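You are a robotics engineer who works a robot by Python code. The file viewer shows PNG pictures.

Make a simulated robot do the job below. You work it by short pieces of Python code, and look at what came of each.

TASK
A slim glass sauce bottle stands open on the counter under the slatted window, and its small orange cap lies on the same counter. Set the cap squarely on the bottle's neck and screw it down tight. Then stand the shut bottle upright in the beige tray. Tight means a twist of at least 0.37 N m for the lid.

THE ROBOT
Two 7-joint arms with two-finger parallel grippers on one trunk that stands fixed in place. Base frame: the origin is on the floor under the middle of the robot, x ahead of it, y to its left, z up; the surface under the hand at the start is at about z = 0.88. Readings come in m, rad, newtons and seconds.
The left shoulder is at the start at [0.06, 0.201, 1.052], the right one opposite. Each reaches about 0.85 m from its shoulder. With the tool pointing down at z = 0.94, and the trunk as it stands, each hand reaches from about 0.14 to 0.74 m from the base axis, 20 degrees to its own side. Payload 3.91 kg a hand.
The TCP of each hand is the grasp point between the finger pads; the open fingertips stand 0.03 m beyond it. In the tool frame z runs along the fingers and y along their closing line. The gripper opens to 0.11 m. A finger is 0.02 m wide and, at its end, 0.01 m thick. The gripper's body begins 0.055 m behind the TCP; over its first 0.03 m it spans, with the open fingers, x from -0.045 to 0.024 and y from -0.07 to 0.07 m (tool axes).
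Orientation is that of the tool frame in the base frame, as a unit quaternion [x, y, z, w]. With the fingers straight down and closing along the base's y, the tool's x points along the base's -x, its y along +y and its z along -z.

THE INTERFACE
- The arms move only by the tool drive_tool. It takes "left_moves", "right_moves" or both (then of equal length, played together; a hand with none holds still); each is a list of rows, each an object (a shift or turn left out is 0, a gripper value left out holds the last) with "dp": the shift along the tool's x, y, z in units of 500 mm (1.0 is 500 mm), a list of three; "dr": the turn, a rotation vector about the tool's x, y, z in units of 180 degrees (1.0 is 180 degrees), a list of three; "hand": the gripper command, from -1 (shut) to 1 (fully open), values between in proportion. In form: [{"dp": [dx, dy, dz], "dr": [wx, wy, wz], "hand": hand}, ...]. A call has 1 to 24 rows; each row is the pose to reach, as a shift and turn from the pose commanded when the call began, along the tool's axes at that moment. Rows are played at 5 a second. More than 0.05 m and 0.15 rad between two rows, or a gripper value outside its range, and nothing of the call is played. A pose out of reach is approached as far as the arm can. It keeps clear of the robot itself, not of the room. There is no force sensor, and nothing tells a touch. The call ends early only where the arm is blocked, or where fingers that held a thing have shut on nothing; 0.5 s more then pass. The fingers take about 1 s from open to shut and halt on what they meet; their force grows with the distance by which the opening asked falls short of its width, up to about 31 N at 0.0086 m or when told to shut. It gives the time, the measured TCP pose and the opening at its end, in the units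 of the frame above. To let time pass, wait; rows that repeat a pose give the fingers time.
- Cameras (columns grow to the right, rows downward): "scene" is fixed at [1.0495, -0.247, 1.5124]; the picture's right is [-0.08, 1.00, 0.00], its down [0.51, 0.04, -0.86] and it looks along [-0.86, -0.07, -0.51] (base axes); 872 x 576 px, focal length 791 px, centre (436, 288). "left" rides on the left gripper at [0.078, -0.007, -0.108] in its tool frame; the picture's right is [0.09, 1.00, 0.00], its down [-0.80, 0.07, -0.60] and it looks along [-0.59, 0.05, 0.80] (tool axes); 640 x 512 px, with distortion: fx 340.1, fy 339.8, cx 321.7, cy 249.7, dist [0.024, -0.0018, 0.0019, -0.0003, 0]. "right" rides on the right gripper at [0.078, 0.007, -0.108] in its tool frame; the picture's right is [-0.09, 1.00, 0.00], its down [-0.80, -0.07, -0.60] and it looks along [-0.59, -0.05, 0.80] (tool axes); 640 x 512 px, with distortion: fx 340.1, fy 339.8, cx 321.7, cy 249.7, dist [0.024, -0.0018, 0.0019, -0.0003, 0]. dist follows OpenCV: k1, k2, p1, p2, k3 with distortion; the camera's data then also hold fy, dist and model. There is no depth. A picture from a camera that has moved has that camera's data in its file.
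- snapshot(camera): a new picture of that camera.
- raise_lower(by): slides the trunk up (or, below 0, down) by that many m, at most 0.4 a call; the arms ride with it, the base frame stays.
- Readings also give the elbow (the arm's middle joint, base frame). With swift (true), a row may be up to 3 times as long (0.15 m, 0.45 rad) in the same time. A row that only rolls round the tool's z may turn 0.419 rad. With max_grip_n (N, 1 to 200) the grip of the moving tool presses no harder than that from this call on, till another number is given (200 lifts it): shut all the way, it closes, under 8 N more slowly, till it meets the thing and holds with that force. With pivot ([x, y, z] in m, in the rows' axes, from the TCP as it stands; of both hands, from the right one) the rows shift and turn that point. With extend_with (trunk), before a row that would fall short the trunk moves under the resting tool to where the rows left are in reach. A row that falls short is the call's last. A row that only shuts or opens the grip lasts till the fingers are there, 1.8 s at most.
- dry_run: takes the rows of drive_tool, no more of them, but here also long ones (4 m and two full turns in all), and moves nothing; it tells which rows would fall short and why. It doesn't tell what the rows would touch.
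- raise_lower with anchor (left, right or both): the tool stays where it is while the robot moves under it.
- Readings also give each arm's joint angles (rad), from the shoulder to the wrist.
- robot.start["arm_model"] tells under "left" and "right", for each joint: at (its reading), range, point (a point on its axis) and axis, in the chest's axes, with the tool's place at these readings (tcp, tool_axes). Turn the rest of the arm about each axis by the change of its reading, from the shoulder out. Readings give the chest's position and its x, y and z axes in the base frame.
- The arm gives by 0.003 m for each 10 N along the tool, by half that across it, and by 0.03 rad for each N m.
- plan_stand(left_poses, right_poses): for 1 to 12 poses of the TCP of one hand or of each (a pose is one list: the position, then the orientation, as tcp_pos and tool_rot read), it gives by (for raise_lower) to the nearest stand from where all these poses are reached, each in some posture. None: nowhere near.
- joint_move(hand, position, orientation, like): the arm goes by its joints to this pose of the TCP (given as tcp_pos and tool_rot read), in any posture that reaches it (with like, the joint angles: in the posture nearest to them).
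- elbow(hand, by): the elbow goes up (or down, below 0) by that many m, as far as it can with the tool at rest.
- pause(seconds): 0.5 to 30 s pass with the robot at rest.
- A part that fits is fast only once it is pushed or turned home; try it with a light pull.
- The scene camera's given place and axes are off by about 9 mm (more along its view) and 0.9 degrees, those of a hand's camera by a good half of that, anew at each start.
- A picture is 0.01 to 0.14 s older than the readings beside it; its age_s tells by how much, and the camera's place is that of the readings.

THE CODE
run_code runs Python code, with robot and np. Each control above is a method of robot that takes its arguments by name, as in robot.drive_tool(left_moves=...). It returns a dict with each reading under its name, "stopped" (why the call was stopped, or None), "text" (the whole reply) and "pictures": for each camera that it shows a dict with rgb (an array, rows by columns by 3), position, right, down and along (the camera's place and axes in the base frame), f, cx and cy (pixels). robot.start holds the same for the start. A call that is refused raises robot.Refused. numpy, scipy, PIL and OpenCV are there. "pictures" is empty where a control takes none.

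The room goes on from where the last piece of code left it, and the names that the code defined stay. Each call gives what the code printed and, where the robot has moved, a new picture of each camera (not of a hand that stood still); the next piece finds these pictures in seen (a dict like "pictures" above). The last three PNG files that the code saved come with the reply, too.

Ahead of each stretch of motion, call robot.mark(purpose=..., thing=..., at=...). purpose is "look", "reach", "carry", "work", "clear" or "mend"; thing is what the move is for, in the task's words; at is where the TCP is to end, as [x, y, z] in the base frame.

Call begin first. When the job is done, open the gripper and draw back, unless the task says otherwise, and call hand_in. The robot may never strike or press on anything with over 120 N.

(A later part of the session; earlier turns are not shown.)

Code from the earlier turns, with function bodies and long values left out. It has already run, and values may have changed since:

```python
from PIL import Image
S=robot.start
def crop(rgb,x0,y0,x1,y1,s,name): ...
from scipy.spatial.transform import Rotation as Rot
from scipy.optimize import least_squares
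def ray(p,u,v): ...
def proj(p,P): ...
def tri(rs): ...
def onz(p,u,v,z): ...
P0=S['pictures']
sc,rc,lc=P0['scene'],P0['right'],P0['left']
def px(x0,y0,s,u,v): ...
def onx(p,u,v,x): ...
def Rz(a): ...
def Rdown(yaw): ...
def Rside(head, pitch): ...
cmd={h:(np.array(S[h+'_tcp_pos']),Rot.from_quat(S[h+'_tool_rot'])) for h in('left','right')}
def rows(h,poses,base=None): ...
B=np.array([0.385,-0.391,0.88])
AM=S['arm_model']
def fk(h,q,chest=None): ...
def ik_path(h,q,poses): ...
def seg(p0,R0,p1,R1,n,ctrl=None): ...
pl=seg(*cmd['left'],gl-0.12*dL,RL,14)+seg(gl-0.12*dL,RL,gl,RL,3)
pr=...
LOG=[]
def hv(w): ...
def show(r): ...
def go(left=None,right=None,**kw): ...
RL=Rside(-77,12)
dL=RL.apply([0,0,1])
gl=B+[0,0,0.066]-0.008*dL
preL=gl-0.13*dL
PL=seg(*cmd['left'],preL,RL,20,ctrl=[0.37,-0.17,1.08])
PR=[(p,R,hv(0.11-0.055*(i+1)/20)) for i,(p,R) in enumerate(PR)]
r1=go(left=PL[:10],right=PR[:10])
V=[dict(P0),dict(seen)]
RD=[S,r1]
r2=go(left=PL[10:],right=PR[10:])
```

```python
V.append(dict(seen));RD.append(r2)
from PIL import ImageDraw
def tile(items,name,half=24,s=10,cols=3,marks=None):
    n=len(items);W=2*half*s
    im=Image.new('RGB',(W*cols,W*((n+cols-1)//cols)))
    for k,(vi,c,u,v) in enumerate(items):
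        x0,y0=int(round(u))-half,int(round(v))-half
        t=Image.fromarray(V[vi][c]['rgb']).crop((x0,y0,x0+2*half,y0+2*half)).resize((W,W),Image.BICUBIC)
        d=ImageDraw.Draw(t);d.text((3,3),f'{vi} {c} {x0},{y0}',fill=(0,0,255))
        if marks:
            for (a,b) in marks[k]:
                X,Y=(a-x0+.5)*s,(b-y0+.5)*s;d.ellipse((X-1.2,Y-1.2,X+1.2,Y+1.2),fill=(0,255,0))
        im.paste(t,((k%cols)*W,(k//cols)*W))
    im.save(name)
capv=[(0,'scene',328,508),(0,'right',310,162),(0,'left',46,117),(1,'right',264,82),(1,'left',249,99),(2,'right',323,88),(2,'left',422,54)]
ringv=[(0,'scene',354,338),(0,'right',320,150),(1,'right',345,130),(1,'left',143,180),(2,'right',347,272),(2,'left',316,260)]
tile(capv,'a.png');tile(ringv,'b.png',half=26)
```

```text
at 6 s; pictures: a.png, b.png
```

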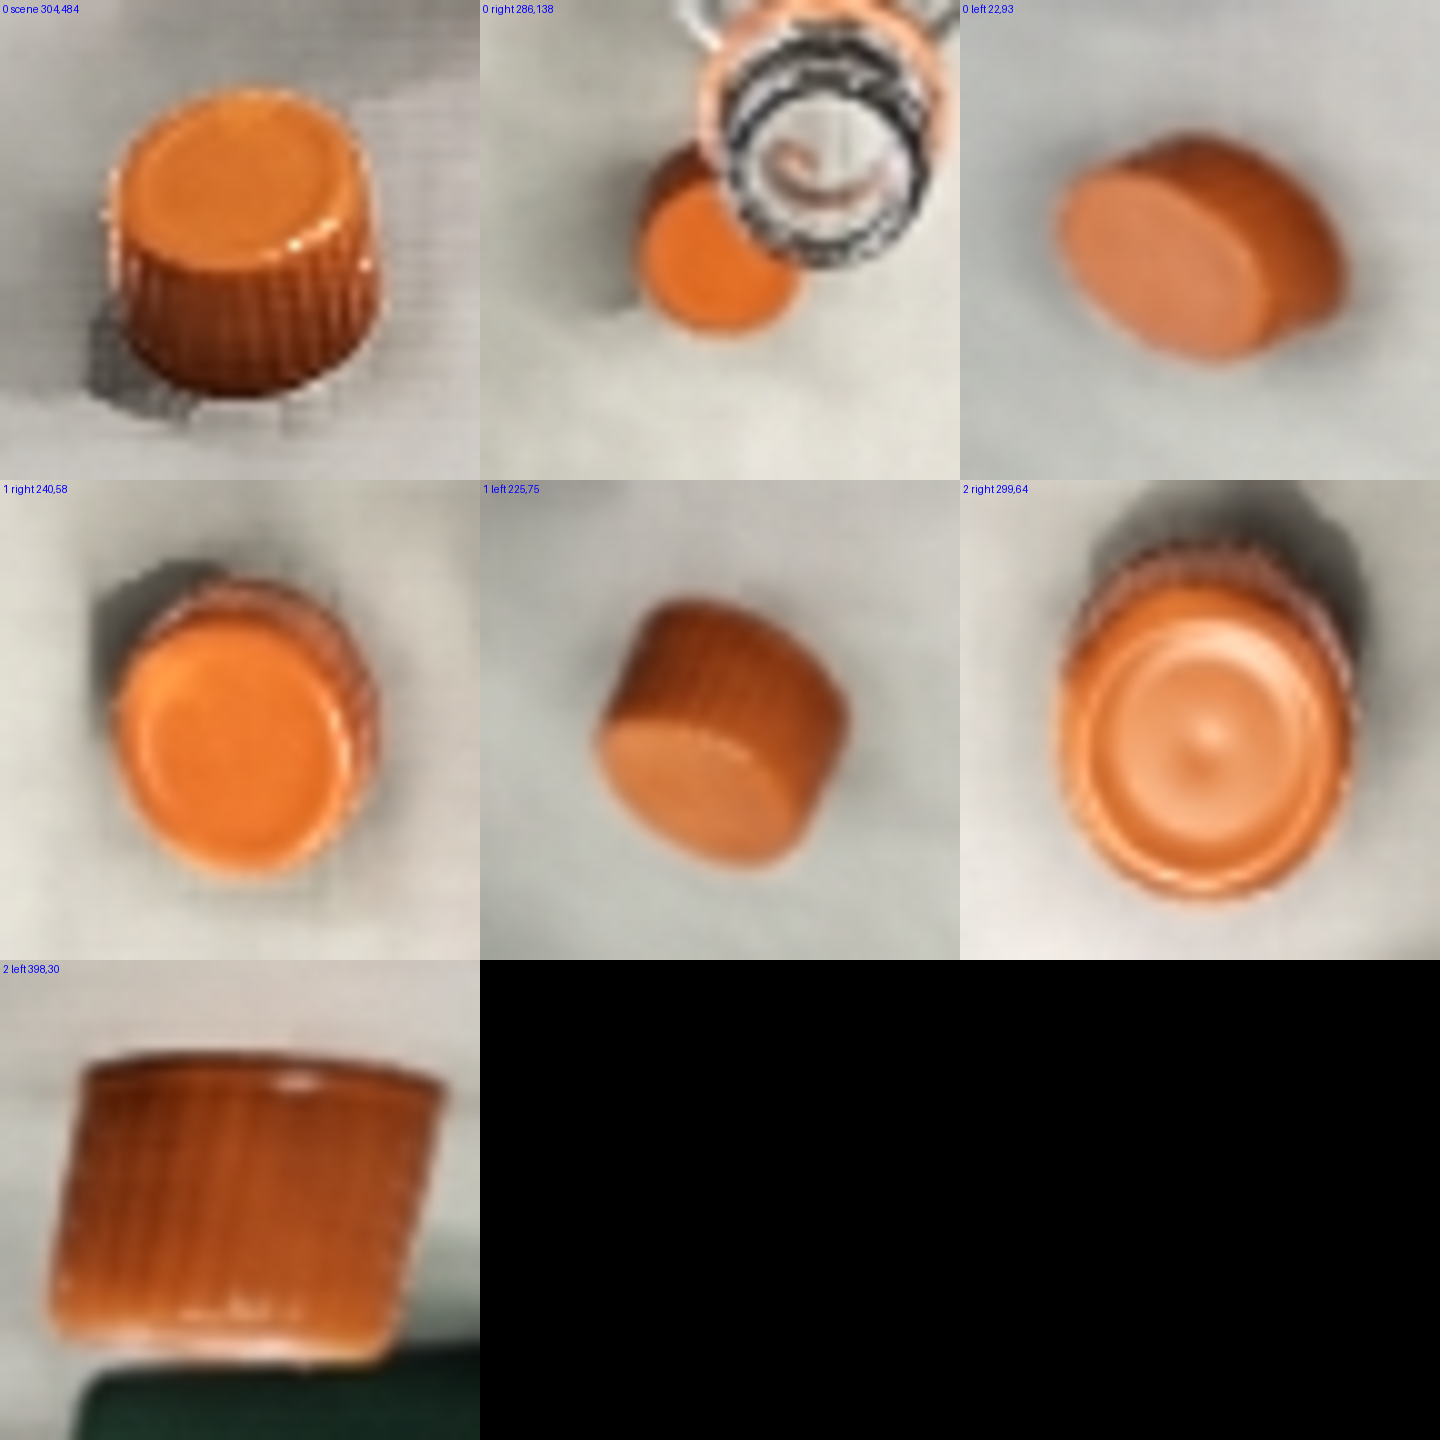

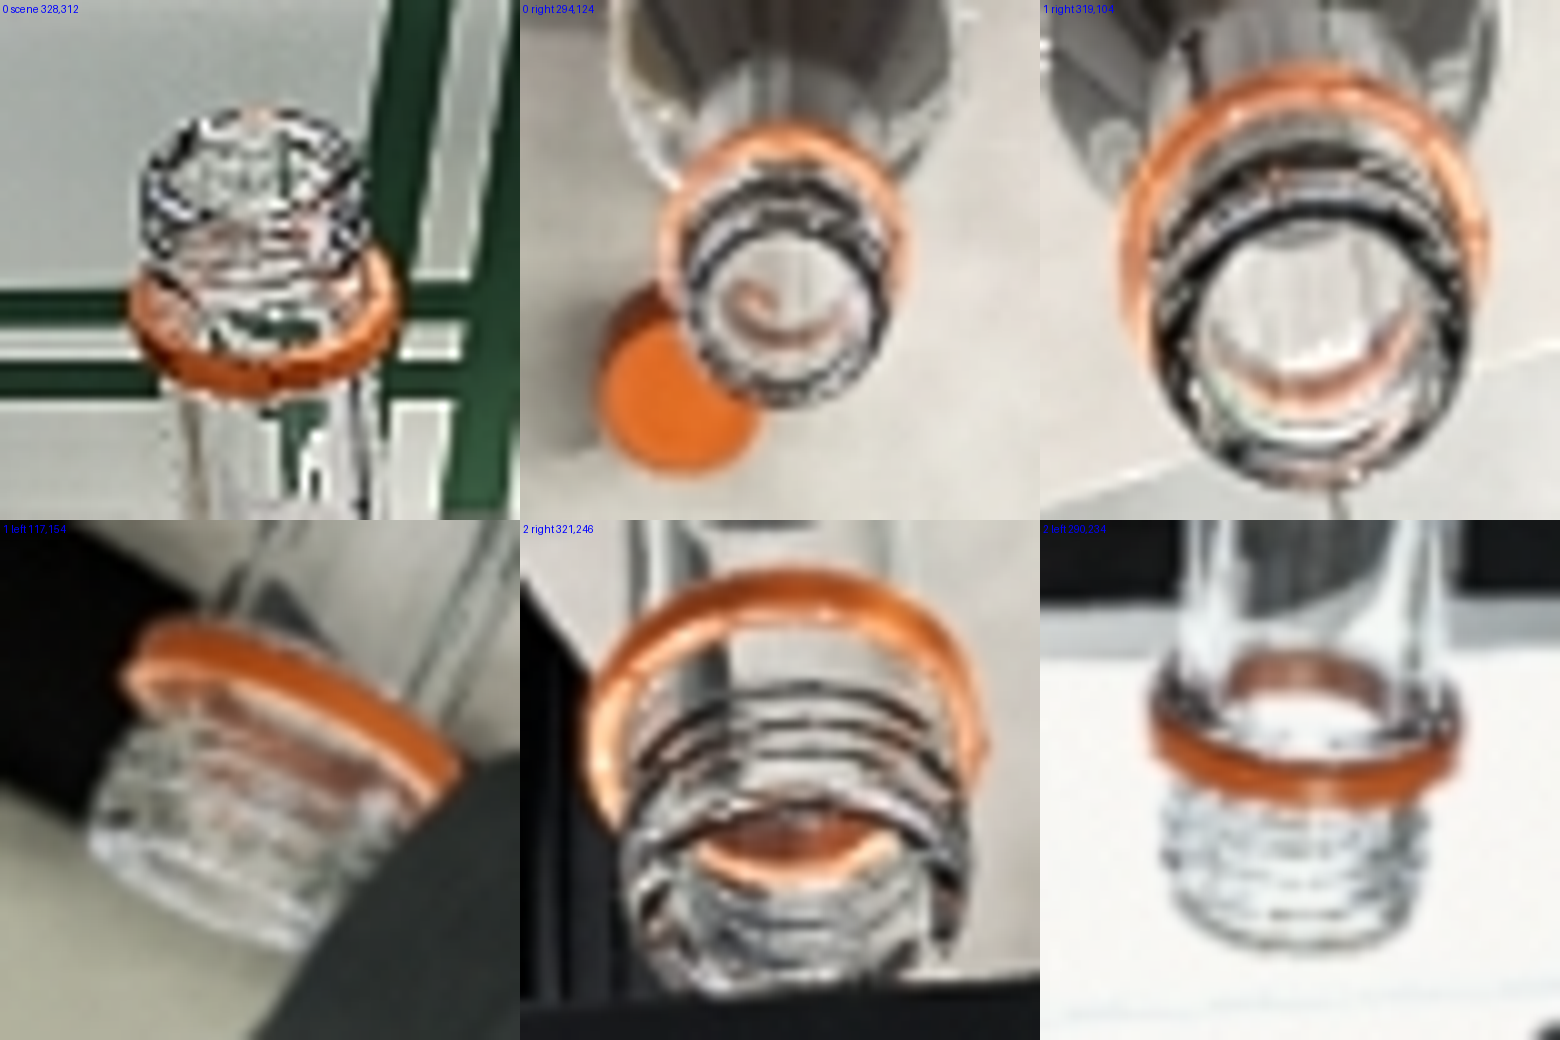

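```python
from scipy.ndimage import map_coordinates
def T(org,off,pts,s=10): return np.array([[org[0]+(a-off[0])/s-.5,org[1]+(b-off[1])/s-.5] for a,b in pts])
OBS=[] # (view,cam,shape,pts)
OBS+=[(0,'scene','ring',T((328,312),(0,0),[(128,305),(140,345),(190,385),(255,398),(330,383),(385,345),(402,300),(385,255)])),
(0,'scene','top',T((328,312),(0,0),[(160,145),(200,118),(255,107),(320,120),(355,150)])),
(0,'right','ring',T((294,124),(520,0),[(657,245),(672,185),(720,138),(785,120),(850,138),(895,185),(910,245),(900,290)])),
(0,'right','top',T((294,124),(520,0),[(690,325),(720,380),(785,408),(850,385),(885,330)])),
(1,'right','ring',T((319,104),(1040,0),[(1130,345),(1117,260),(1140,165),(1210,92),(1310,63),(1400,88),(1465,155),(1490,245),(1482,300)])),
(1,'right','top',T((319,104),(1040,0),[(1160,375),(1205,450),(1310,490),(1410,455),(1462,370)])),
(1,'left','ring',T((117,154),(0,520),[(120,680),(140,630),(185,615),(260,630),(340,668),(410,718),(460,765)])),
(1,'left','top',T((117,154),(0,520),[(88,840),(120,880),(200,925),(290,950)])),
(2,'right','ring',T((321,246),(520,520),[(605,825),(585,745),(610,665),(680,595),(790,566),(890,595),(955,655),(986,740)])),
(2,'left','ring',T((290,234),(1040,520),[(1147,715),(1153,760),(1210,795),(1310,810),(1400,802),(1455,775),(1466,725)])),
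(2,'left','top',T((290,234),(1040,520),[(1172,900),(1215,938),(1295,953),(1370,943),(1412,912)])),
(0,'right','cap',T((286,138),(480,0),[(690,148),(650,185),(637,250),(660,312),(720,337),(775,320),(800,285)]))]
def outline(rgb,u,v,rmax=28,angs=np.arange(0,360,30)):
    f=rgb.astype(float);o=(f[...,0]-f[...,2]);pts=[]
    for a in np.radians(angs):
        t=np.arange(0,rmax,0.1);val=map_coordinates(o,[v+t*np.sin(a),u+t*np.cos(a)],order=1)
        idx=np.where(val>35)[0]
        if not len(idx): continue
        e=idx.max();ins=val[max(e-20,0)];out=val[min(e+25,len(t)-1)];th=(ins+out)/2
        j=max(e-20,0)+np.where(val[max(e-20,0):e+25]>=th)[0].max()
        pts.append((u+t[j]*np.cos(a),v+t[j]*np.sin(a)))
    return np.array(pts)
for (vi,c,u,v) in capv:
    if (vi,c)!=(0,'right'): OBS.append((vi,c,'cap',outline(V[vi][c]['rgb'],u,v)))
def corr(p,x):
    M=np.array([p['right'],p['down'],p['along']]).T
    U,_,Wt=np.linalg.svd(M);M=U@Wt
    M2=M@Rot.from_rotvec(x[3:6]).as_matrix()
    q={k:v for k,v in p.items()};q['position']=np.array(p['position'])+M@x[:3]
    q['right'],q['down'],q['along']=M2.T;return q
TH=np.linspace(0,2*np.pi,72,endpoint=False);CIR=np.c_[np.cos(TH),np.sin(TH),0*TH]
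TH2=np.linspace(0,2*np.pi,240,endpoint=False);DIRS=np.c_[np.cos(TH2),np.sin(TH2)]
def rev(xy,prof): return np.vstack([CIR*r+[xy[0],xy[1],z] for r,z in prof])
def sd(p,P3,pts):
    h=(proj(p,P3)@DIRS.T).max(0);return (pts@DIRS.T-h).max(1)
CI={'scene':0,'right':6,'left':12}
def shapes(x):
    bx,by,zr,rr,hr,zt,rt,cx,cy,z0,ch,cr=x[18:30]
    return {'ring':rev((bx,by),[(rr,zr),(rr,zr-hr)]),'top':rev((bx,by),[(rt,zt),(rt,zt-0.005)]),
            'cap':rev((cx,cy),[(cr,z0),(cr,z0+ch-0.0015),(cr-0.0012,z0+ch)])}
x0=np.r_[np.zeros(18),0.385,-0.391,1.046,0.0145,0.004,1.062,0.0115,0.463,-0.415,0.88,0.019,0.0145]
def res(x):
    sh=shapes(x);out=[]
    for vi,c,n,pts in OBS:
        out.append(sd(corr(V[vi][c],x[CI[c]:CI[c]+6]),sh[n],pts)/0.6)
    out+= [x[0:3]/0.007,x[3:6]/0.011,x[6:9]/0.0035,x[9:12]/0.006,x[12:15]/0.0035,x[15:18]/0.006]
    return np.concatenate(out)
sol=least_squares(res,x0,x_scale=0.001,loss='soft_l1',diff_step=None);X=sol.x
sig=np.sqrt(np.diag(np.linalg.inv(sol.jac.T@sol.jac)))
print(X[:18].reshape(3,6));print(X[18:]);print(sig)
sh=shapes(X)
for vi,c,n,pts in OBS: print(vi,c,n,np.round(sd(corr(V[vi][c],X[CI[c]:CI[c]+6]),sh[n],pts),1))
def cam(vi,c): return corr(V[vi][c],X[CI[c]:CI[c]+6])
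def tool(vi,h): return np.array(RD[vi][h+'_tcp_pos']),Rot.from_quat(RD[vi][h+'_tool_rot'])
def tipc(vi,h,sgn):
    p,R=tool(vi,h);w=RD[vi][h+'_opening']/2
    return p+R.apply([[sx*0.01,sgn*(w+t),0.03] for sx in(1,-1) for t in(0,0.01)])
items=[];marks=[]
for vi,c,h in[(2,'right','right'),(0,'right','right'),(2,'left','right'),(2,'scene','right'),(2,'scene','left'),(2,'left','left')]:
    for sg in(1,-1):
        m=proj(cam(vi,c),tipc(vi,h,sg));items.append((vi,c,*m.mean(0)));marks.append(m)
tile(items,'a.png',half=24,s=8,cols=4,marks=marks)
```

```text
[[-0.0017  0.0034  0.0001 -0.0007 -0.0046  0.018 ]
 [ 0.0039  0.0002 -0.0097 -0.0193 -0.0086 -0.0029]
 [ 0.003   0.0021  0.0006 -0.0024  0.0021  0.0096]]
[ 0.3915 -0.3938  1.0493  0.0137  0.0047  1.0641  0.0107  0.4704 -0.419   0.8819  0.0178  0.0135]
[0.0058 0.0057 0.0042 0.0069 0.0073 0.0033 0.0009 0.001  0.0017 0.0021 0.0031 0.0031 0.001  0.0016 0.001  0.0037 0.003  0.0016 0.0003 0.0002 0.0012
 0.0001 0.0006 0.0011 0.0002 0.0003 0.0004 0.0011 0.0003 0.0001]
0 scene ring [ 0.1 -0.5 -0.5 -0.2 -0.2 -0.3  0.4 -0.5]
0 scene top [-0.2 -0.1 -0.1 -0.4 -0.2]
0 right ring [ 0.4  0.3  0.   0.  -0.  -0.  -0.1 -0.7]
0 right top [-0.7 -0.5 -0.1 -0.1  0.1]
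1 right ring [ 0.5  0.4  0.2 -0.1 -0.1 -0.2  0.   0.  -0.4]
1 right top [0.6 0.2 0.  0.2 0. ]
1 left ring [ 0.4  0.8  0.9  1.2  0.8 -0.1 -0.3]
1 left top [ 0.   0.1  0.3 -0.4]
2 right ring [-0.3  0.1 -0.7 -0.1  0.3 -0.3 -0.6  0.4]
2 left ring [-0.5  0.1  0.2 -0.2 -0.1  0.3  0.2]
2 left top [-0.2  0.3  0.1  0.1  0.3]
0 right cap [-0.2  0.1  0.3  0.2 -0.2 -0.4 -0.5]
0 scene cap [ 0.1  0.2  0.1 -0.1 -0.1 -0.   0.2 -0.3  0.  -0.  -0.2 -0.2]
0 left cap [ 0.1  0.4  0.3  0.1  0.1  0.2  0.  -0.4 -0.7 -0.2 -0.3 -0.1]
1 right cap [ 0.6  0.7  0.5  0.4  0.4  0.2 -0.1 -0.1 -0.7 -0.3  0.1  0.3]
1 left cap [-0.1 -0.5 -0.9 -0.8 -0.7 -0.4  0.4 -0.1  0.4  0.8  0.7  0.5]
2 right cap [ 0.2  0.1 -0.2 -0.3 -0.6 -0.3 -0.  -0.   0.4  0.3  0.4  0.3]
2 left cap [-0.2  0.   0.5  0.   0.3  0.1 -0.  -0.1 -0.6 -0.4  0.  -0.4]
at 6 s; pictures: a.png
```

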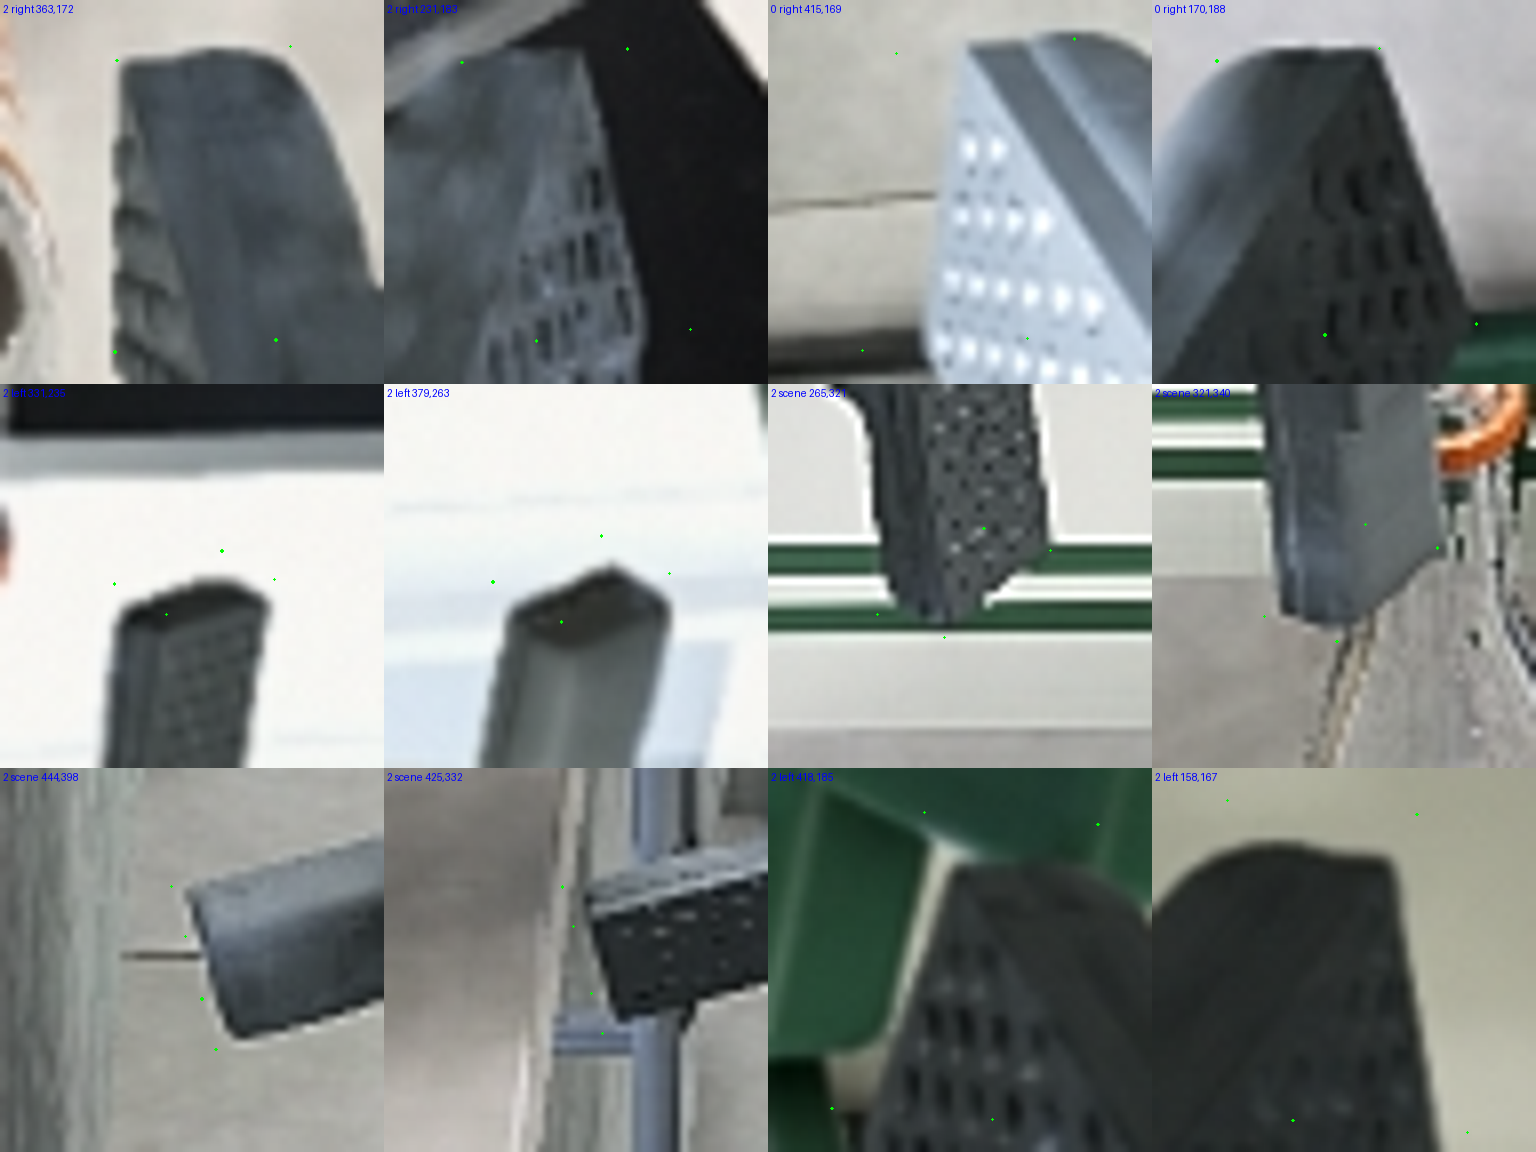

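```python
FO=[]
def addf(k,h,sg,sx,pt,w=1.0,half=24,s=8,cols=4):
    vi,c,u,v=items[k];W=2*half*s
    FO.append((vi,c,h,sg,sx,T((int(round(u))-half,int(round(v))-half),((k%cols)*W,(k//cols)*W),[pt],s)[0],w))
for a in[(0,'right',1,1,(121,64)),(1,'right',-1,1,(580,52)),(1,'right',-1,-1,(648,320),2),(2,'right',1,1,(967,44)),(2,'right',1,-1,(921,325),2),(3,'right',-1,1,(1379,50)),(3,'right',-1,-1,(1472,315),2),
 (4,'right',1,1,(270,603)),(4,'right',1,-1,(158,630)),(5,'right',-1,1,(612,565)),(5,'right',-1,-1,(510,608)),(6,'right',1,1,(945,626)),(6,'right',1,-1,(1050,545)),(7,'right',-1,1,(1282,612)),
 (8,'left',1,-1,(186,892)),(9,'left',-1,-1,(590,920)),(9,'left',-1,1,(617,1022)),(10,'left',1,1,(952,868)),(10,'left',1,-1,(862,1145),2),(11,'left',-1,1,(1392,860))]: addf(*a)
NP=34
def noise(x,vi,h):
    i=NP+vi*12+(6 if h=='left' else 0)
    return x[i:i+6] if i+6<=len(x) else np.zeros(6)
def toolx(x,vi,h):
    p,R=tool(vi,h);n=noise(x,vi,h);return p+n[:3],Rot.from_rotvec(n[3:])*R
def camx(x,vi,c):
    q=corr(V[vi][c],x[CI[c]:CI[c]+6])
    if c!='scene':
        p,_=tool(vi,c);n=noise(x,vi,c);N=Rot.from_rotvec(n[3:]).as_matrix()
        q['position']=p+n[:3]+N@(q['position']-p)
        for k in('right','down','along'): q[k]=N@q[k]
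    return q
def fres(x):
    out=[]
    for vi,c,h,sg,sx,uv,w in FO:
        p,R=toolx(x,vi,h);P=p+R.apply([sx*x[30],sg*(RD[vi][h+'_opening']/2+x[32]),x[31]])
        out.append((proj(camx(x,vi,c),P)[0]-uv)/w)
    return np.array(out)
def res(x):
    sh=shapes(x);out=[]
    for vi,c,n,pts in OBS: out.append(sd(camx(x,vi,c),sh[n],pts)/0.6)
    out.append(fres(x).ravel()/0.7)
    out+= [x[0:3]/0.007,x[3:6]/0.011,x[6:9]/0.0035,x[9:12]/0.006,x[12:15]/0.0035,x[15:18]/0.006,(x[30:34]-[0.01,0.03,0,0])/[0.001,0.003,0.001,1]]
    out.append((x[NP:].reshape(-1,6)/[.0004,.0004,.0004,.0015,.0015,.0015]).ravel())
    return np.concatenate(out)
sol=least_squares(res,np.r_[X[:30],0.01,0.028,0,0,np.zeros(36)],x_scale=0.001,loss='soft_l1',max_nfev=25);X=sol.x
sig=np.sqrt(np.diag(np.linalg.inv(sol.jac.T@sol.jac)))
print(X[:18].reshape(3,6));print(X[18:34]);print(sig[18:34]);print(X[NP:].reshape(-1,6));print(np.round(fres(X).T,1))
def cam(vi,c): return camx(X,vi,c)
# bottle profile from left view 2
q=cam(2,'left');im=V[2]['left']['rgb']
def draw(vi,c,box,s,sets,name):
    x0,y0,x1,y1=box
    t=Image.fromarray(V[vi][c]['rgb']).crop(box).resize(((x1-x0)*s,(y1-y0)*s),Image.BICUBIC);d=ImageDraw.Draw(t)
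    for P,col in sets:
        for a,b in proj(cam(vi,c),P):
            A,Bb=(a-x0+.5)*s,(b-y0+.5)*s;d.ellipse((A-1,Bb-1,A+1,Bb+1),fill=col)
    t.save(name)
draw(2,'left',(270,0,400,290),4,[(rev(X[18:20],[(0.023,X[27]),(0.023,0.96),(0.023,0.97),(0.023,0.98),(0.011,1.02)]),(0,255,0))],'a.png')
p,R=toolx(X,1,'right')
g=np.array([[x,y,z] for x in(-0.045,) for y in(-0.015,0.015) for z in np.arange(-0.055,-0.25,-0.005)])
draw(1,'scene',(200,0,420,300),4,[(p+R.apply(g),(0,255,0))],'b.png')
```

```text
[[-0.003   0.0014  0.0036 -0.0039 -0.0041  0.0144]
 [ 0.0038  0.0015 -0.0048 -0.0121 -0.0064 -0.0045]
 [ 0.0027  0.0005  0.0013 -0.0009  0.0032  0.0065]]
[ 0.3915 -0.3938  1.0477  0.0135  0.004   1.063   0.0106  0.4696 -0.4188  0.8807  0.0176  0.0135  0.0093  0.0292  0.0011 -0.    ]
[0.0003 0.0004 0.0009 0.0001 0.0006 0.0008 0.0002 0.0005 0.0006 0.0008 0.0003 0.0001 0.0002 0.001  0.0003 1.    ]
[[ 0.     -0.0002  0.     -0.0006 -0.0003 -0.0001]
 [-0.0001  0.     -0.0001  0.0004  0.0009 -0.0007]
 [-0.0003 -0.0009 -0.0002 -0.0008 -0.0003  0.0002]
 [ 0.0005 -0.      0.0003 -0.001  -0.0001  0.0012]
 [ 0.0001  0.0003 -0.0002 -0.0004  0.0007  0.0002]
 [-0.0001  0.0006  0.0001  0.0001 -0.0007 -0.0004]]
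[[ 3.4  1.4  0.3 -3.2 -1.  -6.5 -3.1 -0.5  0.9 -0.7 -0.6 -0.3 -1.  -0.3  0.3 -0.4 -0.5 -0.  -0.   0.1]
 [-0.6 -0.1  0.2  1.   0.9  0.2  0.2 -0.8 -0.1 -0.2 -0.2 -0.4 -0.4 -0.3  0.  -0.1 -0.4 -0.4 -0.3 -0.2]]
at 6 s; pictures: a.png, b.png
```

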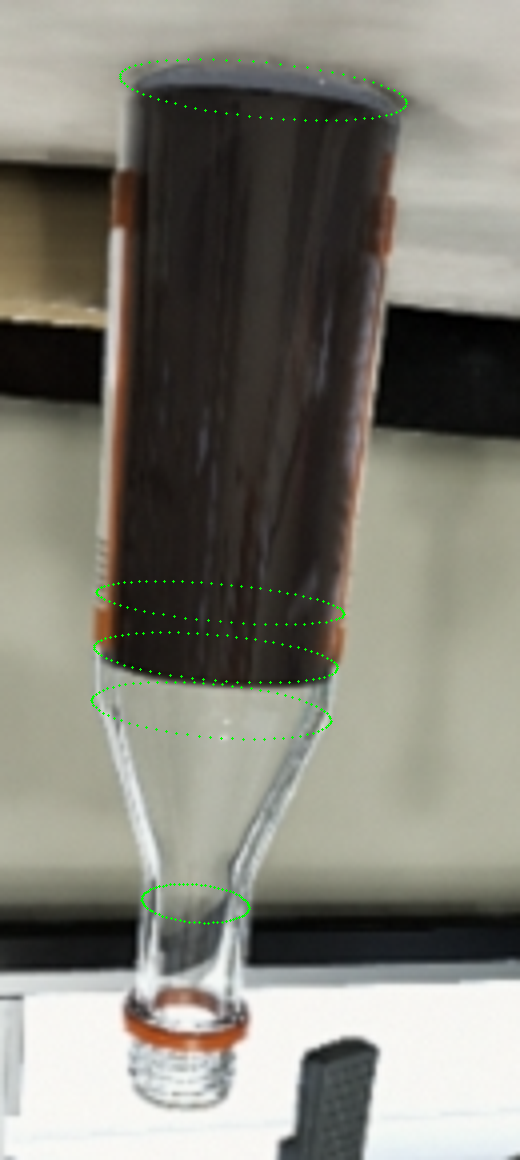

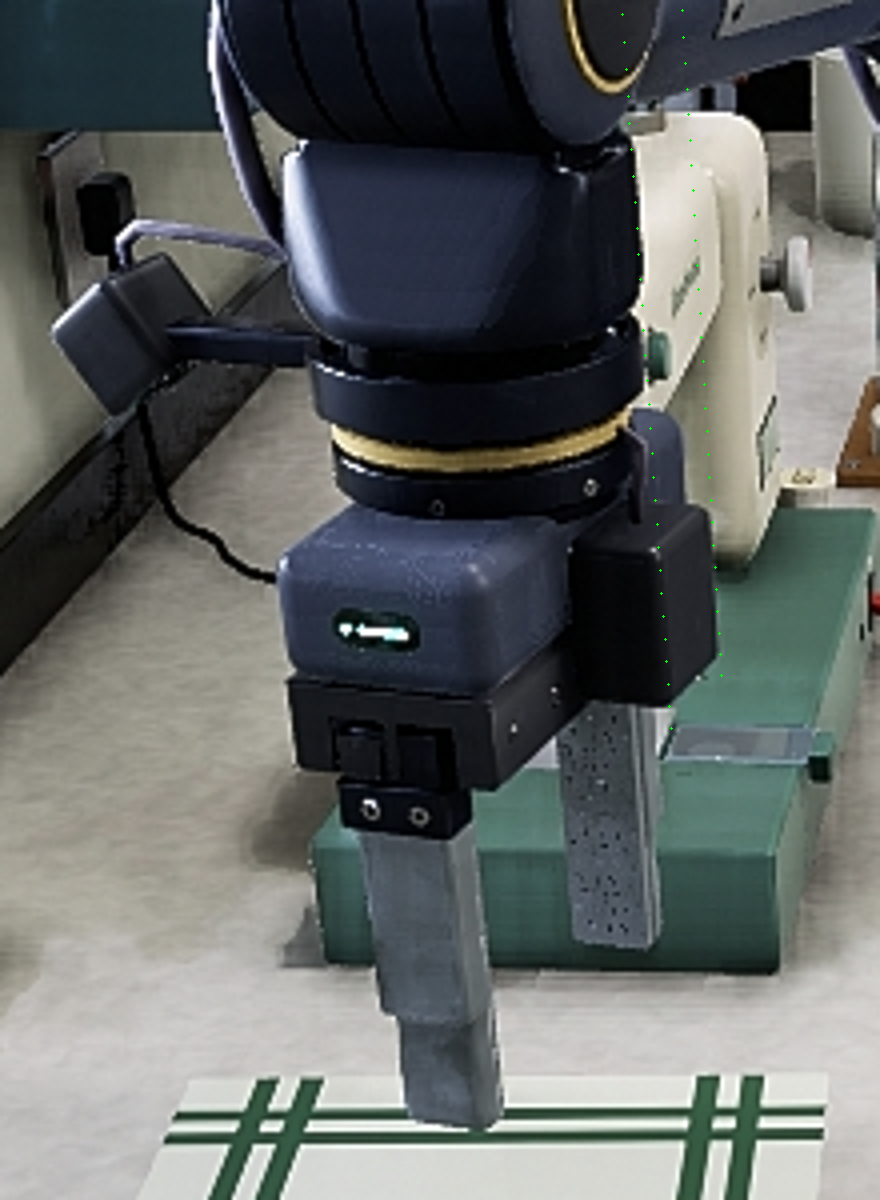

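```python
def fres(x):
    out=[]
    for vi,c,h,sg,sx,uv,w in FO:
        op=RD[vi][h+'_opening'];d=x[32] if op>0.1 else x[33]
        p,R=toolx(x,vi,h);P=p+R.apply([sx*x[30],sg*(op/2+d),x[31]])
        out.append((proj(camx(x,vi,c),P)[0]-uv)/w)
    return np.array(out)
sol=least_squares(res,X,x_scale=0.001,loss='soft_l1',max_nfev=15);X=sol.x
print(X[:18].reshape(3,6));print(X[18:34]);print(np.round(fres(X).T,1))
capxy=X[25:27].copy()
assert np.linalg.norm(capxy-[0.4696,-0.4188])<0.002
gz=0.9145
path=[(np.r_[capxy+(np.array([0.463,-0.415])-capxy)*a,z],Rdown(155)) for a,z in[(0.5,1.095),(0.1,1.065),(0,1.03),(0,0.995),(0,0.965),(0,0.94),(0,0.923),(0,gz)]]
robot.mark(purpose='reach',thing='orange cap',at=[*capxy.tolist(),gz])
r3=go(right=path)
```

```text
[[-0.0032  0.0014  0.0037 -0.0039 -0.0038  0.0145]
 [ 0.0037  0.0015 -0.0048 -0.0122 -0.0063 -0.0045]
 [ 0.0027  0.0005  0.0014 -0.0009  0.0031  0.0066]]
[ 0.3916 -0.3938  1.0477  0.0135  0.004   1.063   0.0106  0.4696 -0.4188  0.8807  0.0176  0.0135  0.0093  0.0292  0.001   0.0012]
[[ 3.6  1.3  0.3 -3.2 -1.  -6.3 -3.  -0.6  0.8 -0.6 -0.5 -0.4 -1.1 -0.2  0.3 -0.4 -0.5 -0.1 -0.   0.1]
 [-0.6 -0.1  0.2  1.   0.9  0.2  0.2 -0.8 -0.1 -0.2 -0.1 -0.4 -0.4 -0.3 -0.  -0.1 -0.4 -0.4 -0.3 -0.2]]
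t 7.9 stopped None chest [0.002, -0.0006, 1.0515]
left [ 0.3538 -0.2598  0.9749] err [-0.0008 -0.0003  0.0002] roterr [-0.0032  0.0032 -0.0018] open 0.1098 q [-0.831, 0.995, -0.079, 1.96, -0.627, -0.904, 0.103]
right [ 0.4699 -0.4171  0.9139] err [ 0.0003  0.0017 -0.0006] roterr [ 0.0024  0.0015 -0.0012] open 0.055 q [0.412, 0.536, 0.002, 1.545, -0.396, 0.956, -2.901]
at 8 s; pictures: scene, right
```

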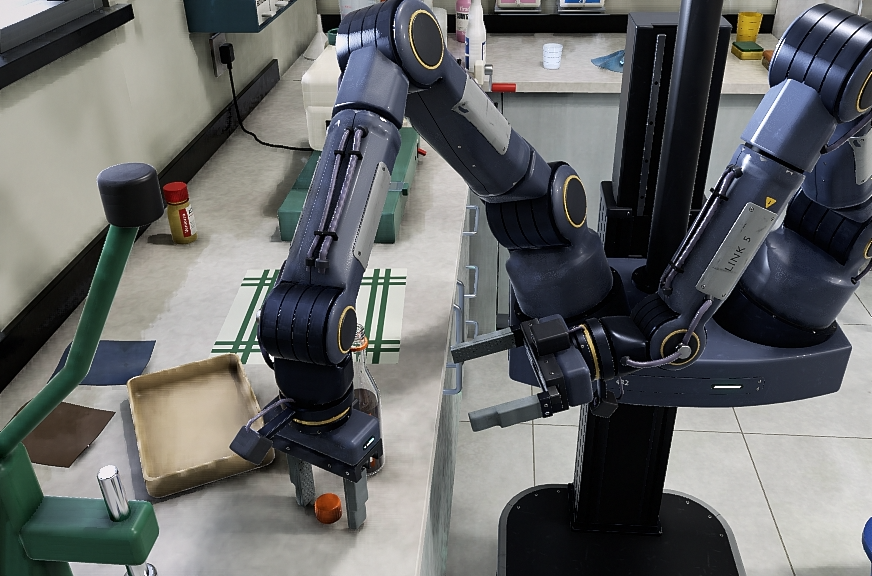

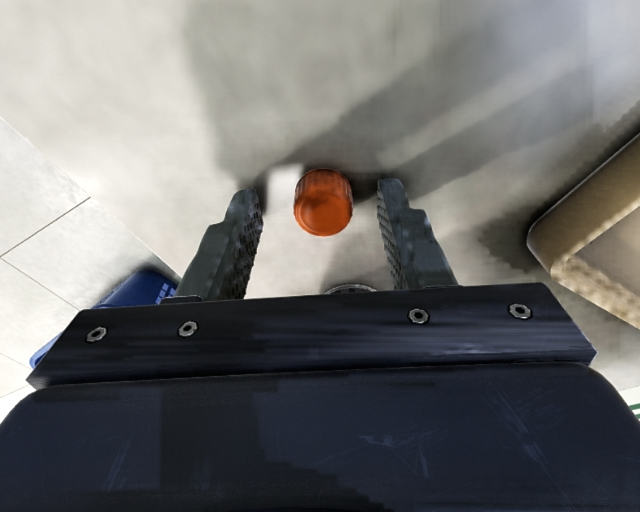

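```python
def grab(r):
    d={}
    for c in('scene','right','left'):
        s=robot.snapshot(camera=c);d[c]=s['pictures'][c]
    V.append(d);RD.append(s if 'right_tcp_pos' in s else r);return len(V)-1
vi=grab(r3);print(vi,RD[vi]['right_tcp_pos'],RD[vi]['time'])
sh=shapes(X)
tips=np.vstack([tipc(vi,'right',1),tipc(vi,'right',-1)])
draw(vi,'right',(220,140,430,270),6,[(sh['cap'],(0,255,0)),(tips,(255,0,0))],'a.png')
draw(vi,'left',(280,0,540,300),4,[(sh['cap'][::4],(0,255,0)),(sh['ring'][::4],(0,255,0)),(tips,(255,0,0))],'b.png')
draw(vi,'scene',(280,460,390,540),10,[(sh['cap'][::4],(0,255,0)),(tips,(255,0,0))],'c.png')
p,R=tool(vi,'right');print(R.inv().apply(np.r_[capxy,X[27]]-p))
```

```text
3 [0.4699, -0.4171, 0.9139] 7.9
[0.0005 0.0018 0.0332]
at 8 s; pictures: a.png, b.png, c.png
```

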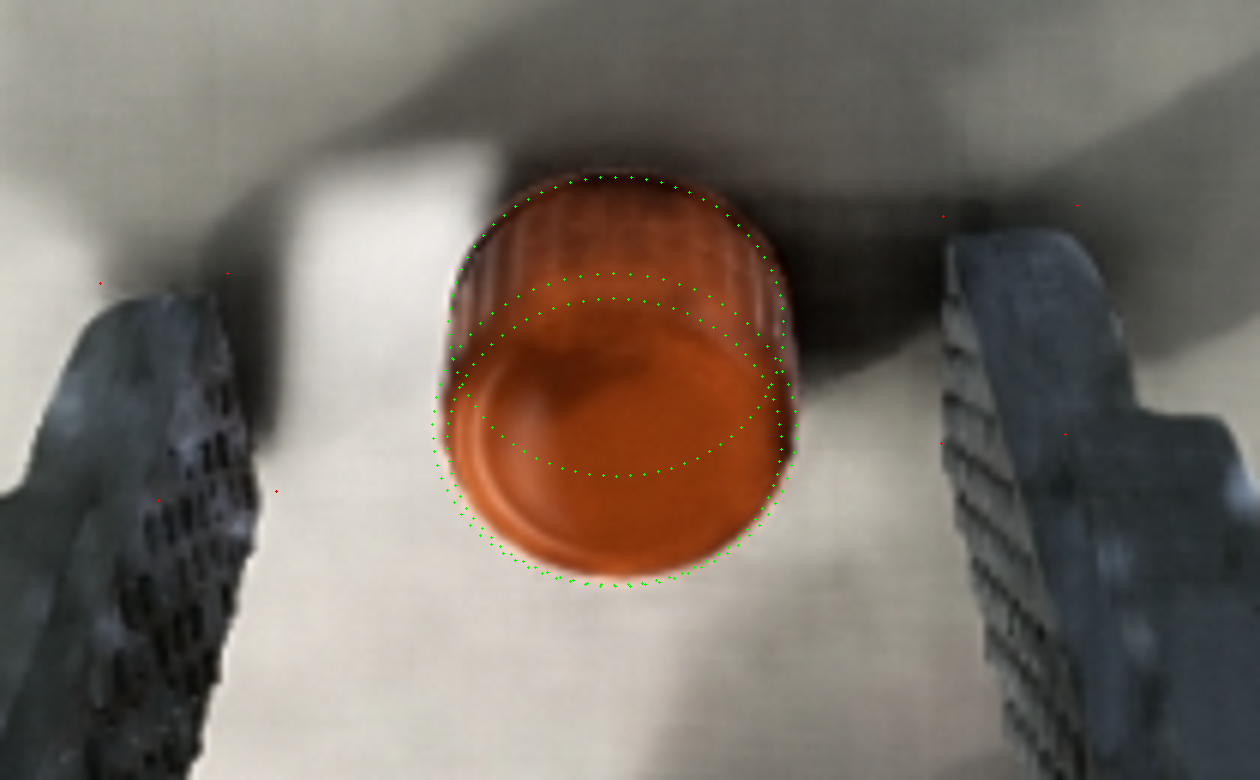

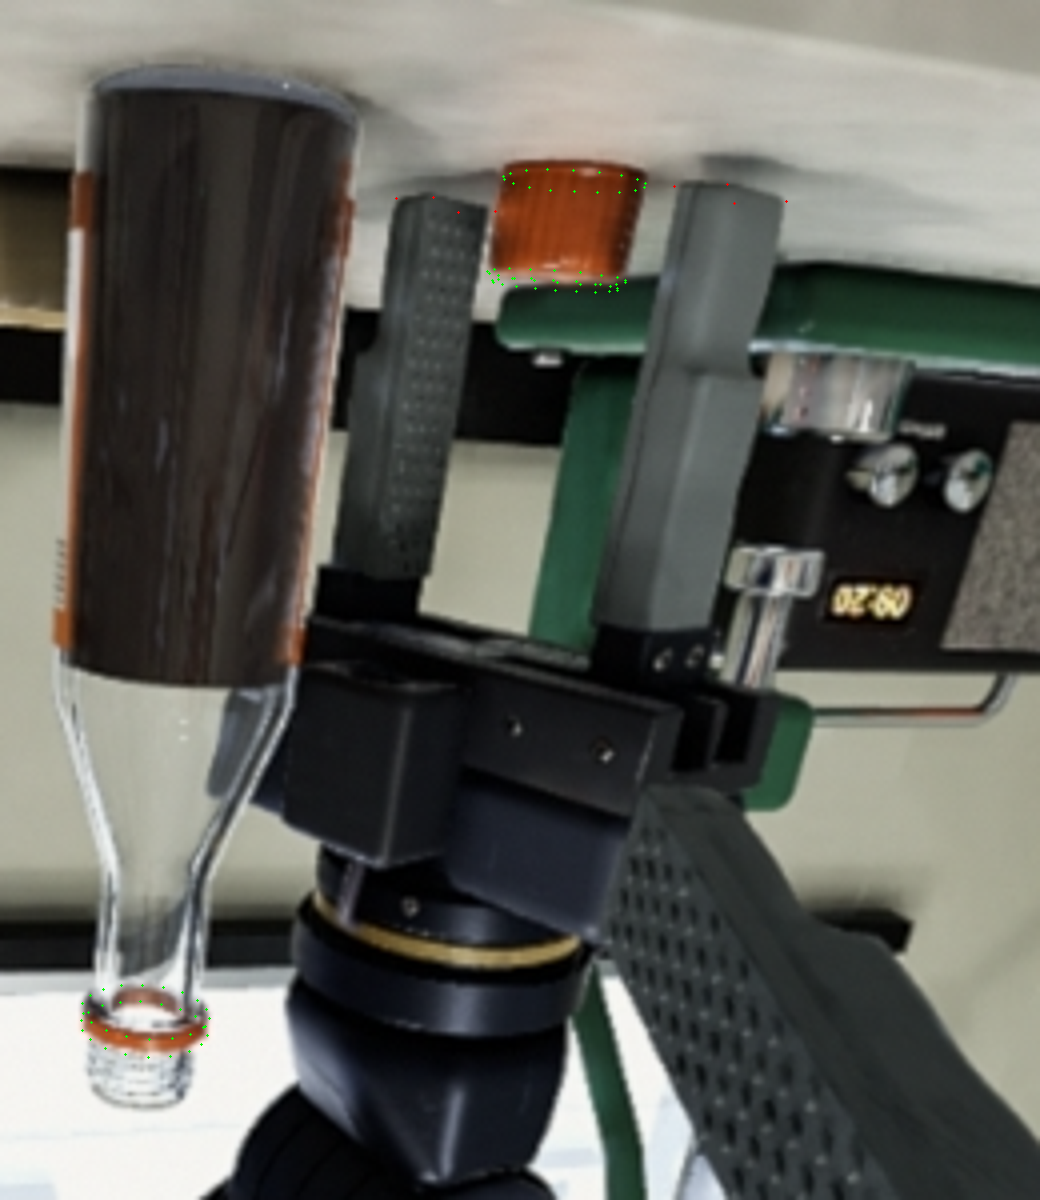

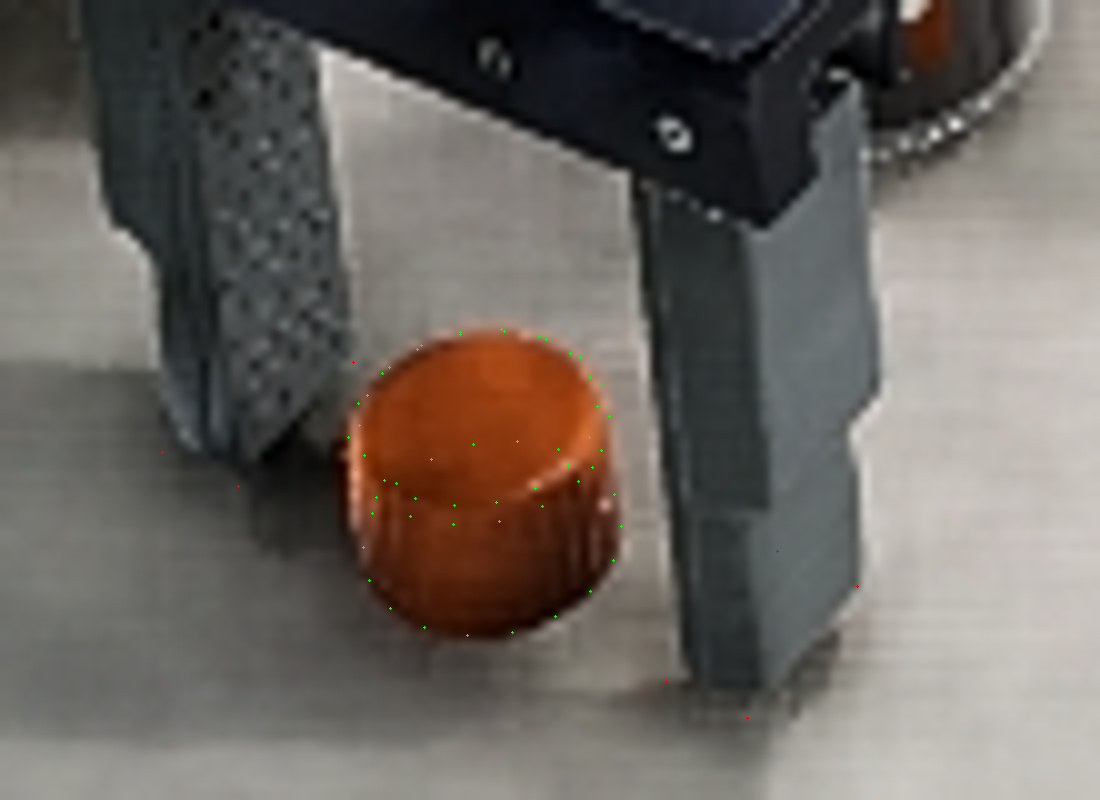

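```python
pg=cmd['right'][0]+Rdown(155).apply([0.0005,0.0015,0.0006])
r4=go(right=[(pg,Rdown(155),hv(0.04)),(pg,Rdown(155),-1)])
```

```text
t 9.0 stopped None chest [0.0019, -0.0006, 1.0515]
left [ 0.3538 -0.2598  0.9749] err [-0.0008 -0.0003  0.0002] roterr [-0.0041  0.004  -0.0006] open 0.1098 q [-0.831, 0.995, -0.079, 1.96, -0.627, -0.904, 0.103]
right [ 0.4689 -0.4194  0.9139] err [-0.0005  0.001   0.    ] roterr [ 0.0054 -0.0033 -0.0012] open 0.0263 q [0.421, 0.532, 0.005, 1.546, -0.391, 0.949, -2.909]
at 9 s; pictures: scene, right
```

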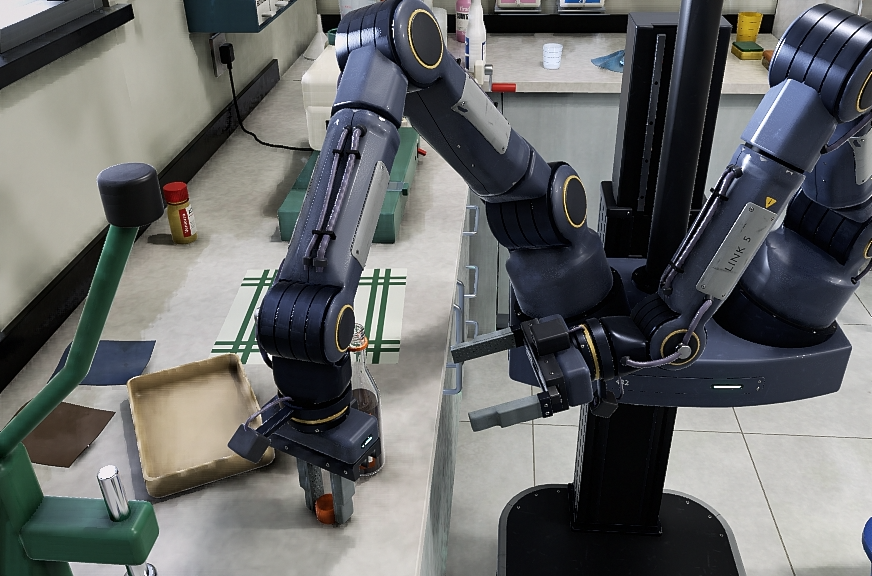

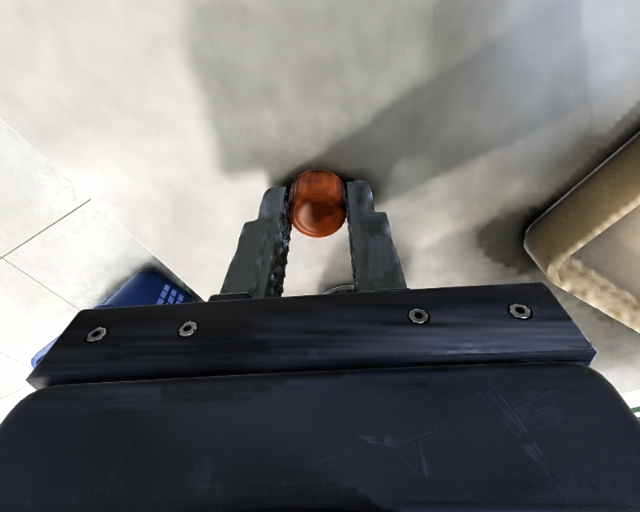

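```python
v4=grab(r4)
bxy=X[18:20].copy()
c0=cmd['right'][0][:2]
PR=[(np.r_[c0+(bxy-c0)*a,z],Rdown(155)) for a,z in[(0,0.927),(0,0.955),(0,0.99),(0,1.025),(0.03,1.06),(0.15,1.09),(0.36,1.11),(0.6,1.118),(0.8,1.118),(0.93,1.115),(1,1.112),(1,1.109)]]
gl=np.r_[bxy+[0.0005,0],0.947]-0.008*dL
l0=cmd['left'][0]
PL=[(l0+(gl-l0)*a,RL,hv(0.11-0.038*min(1,a*1.1))) for a in[0,0,0.02,0.08,0.18,0.32,0.48,0.64,0.78,0.9,0.97,1]]
robot.mark(purpose='carry',thing='orange cap',at=[*bxy.tolist(),1.109])
r5=go(left=PL,right=PR)
```

```text
t 11.8 stopped None chest [0.0017, -0.0009, 1.0513]
left [ 0.3904 -0.3871  0.9499] err [ 0.0001 -0.0009  0.0012] roterr [ 0.003   0.0019 -0.0021] open 0.0726 q [-0.899, 1.278, -0.019, 1.449, -0.618, -0.668, 0.208]
right [ 0.3915 -0.3925  1.1091] err [-0.0001  0.0013  0.0001] roterr [ 0.0054 -0.0033 -0.0012] open 0.0263 q [0.326, 0.084, 0.072, 1.562, -0.344, 1.407, -2.918]
at 12 s; pictures: scene, right, left
```

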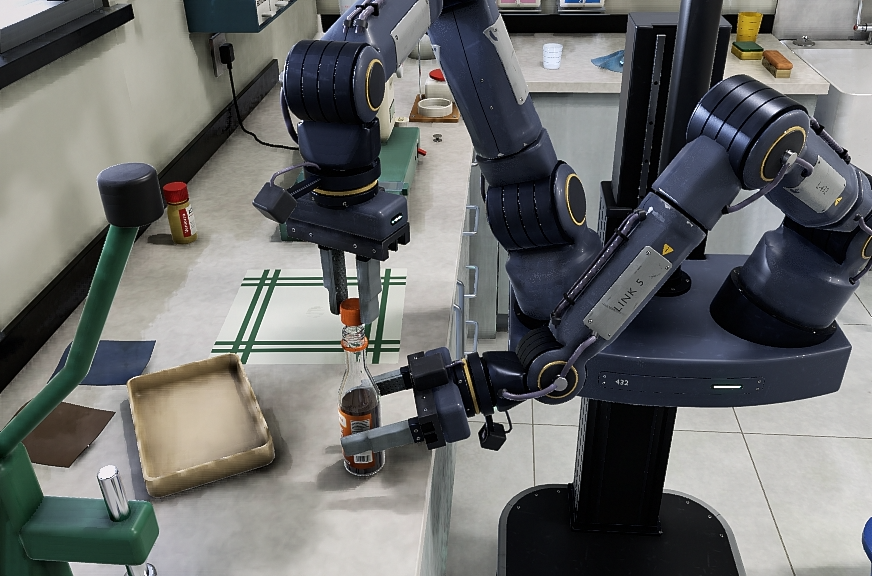

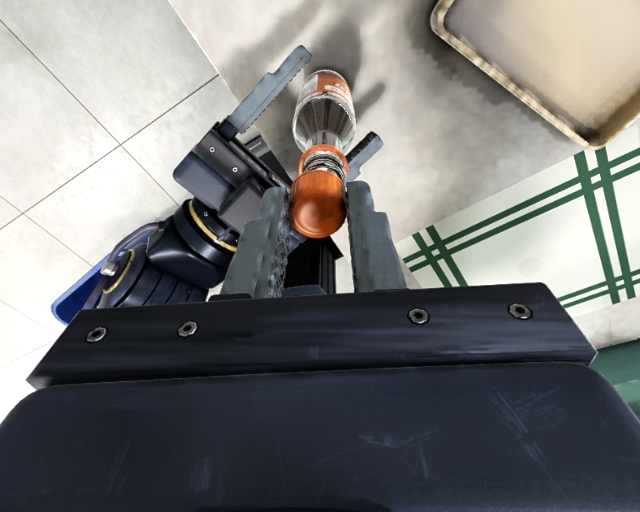

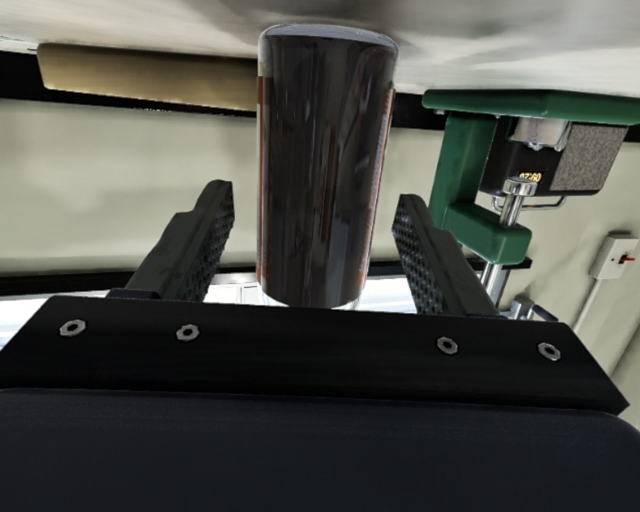

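```python
v5=grab(r5)
pl=cmd['left'][0]+RL.apply([0,0.0005,0])
robot.mark(purpose='reach',thing='sauce bottle',at=pl.tolist())
r6=go(left=[(pl,RL,hv(0.058)),(pl,RL,hv(0.049)),(pl,RL,hv(0.043)),(pl,RL,-1)])
v6=grab(r6)
def heldcap(vi,off=(0,0,0.033)):
    p,R=tool(vi,'right');ch,cr=X[28],X[29]
    return p+R.apply(rev(off[:2],[(cr,off[2]),(cr,off[2]-ch+0.0015),(cr-0.0012,off[2]-ch)]))
sets=[(heldcap(v6)[::2],(0,255,0)),(sh['ring'][::2],(0,0,255)),(sh['top'][:72:2],(255,0,0))]
draw(v6,'right',(270,130,370,250),9,sets,'a.png')
draw(v6,'scene',(320,285,390,365),13,sets,'b.png')
```

```text
t 13.9 stopped None chest [0.0016, -0.0009, 1.0513]
left [ 0.3905 -0.3868  0.95  ] err [-0.0003 -0.0007  0.0013] roterr [-0.0047 -0.0008 -0.0042] open 0.0453 q [-0.899, 1.279, -0.021, 1.45, -0.618, -0.672, 0.204]
right [ 0.3916 -0.3924  1.1093] err [0.     0.0014 0.0003] roterr [ 0.0054 -0.0033 -0.0012] open 0.0263 q [0.326, 0.086, 0.072, 1.562, -0.344, 1.408, -2.918]
at 14 s; pictures: scene, left, a.png, b.png
```

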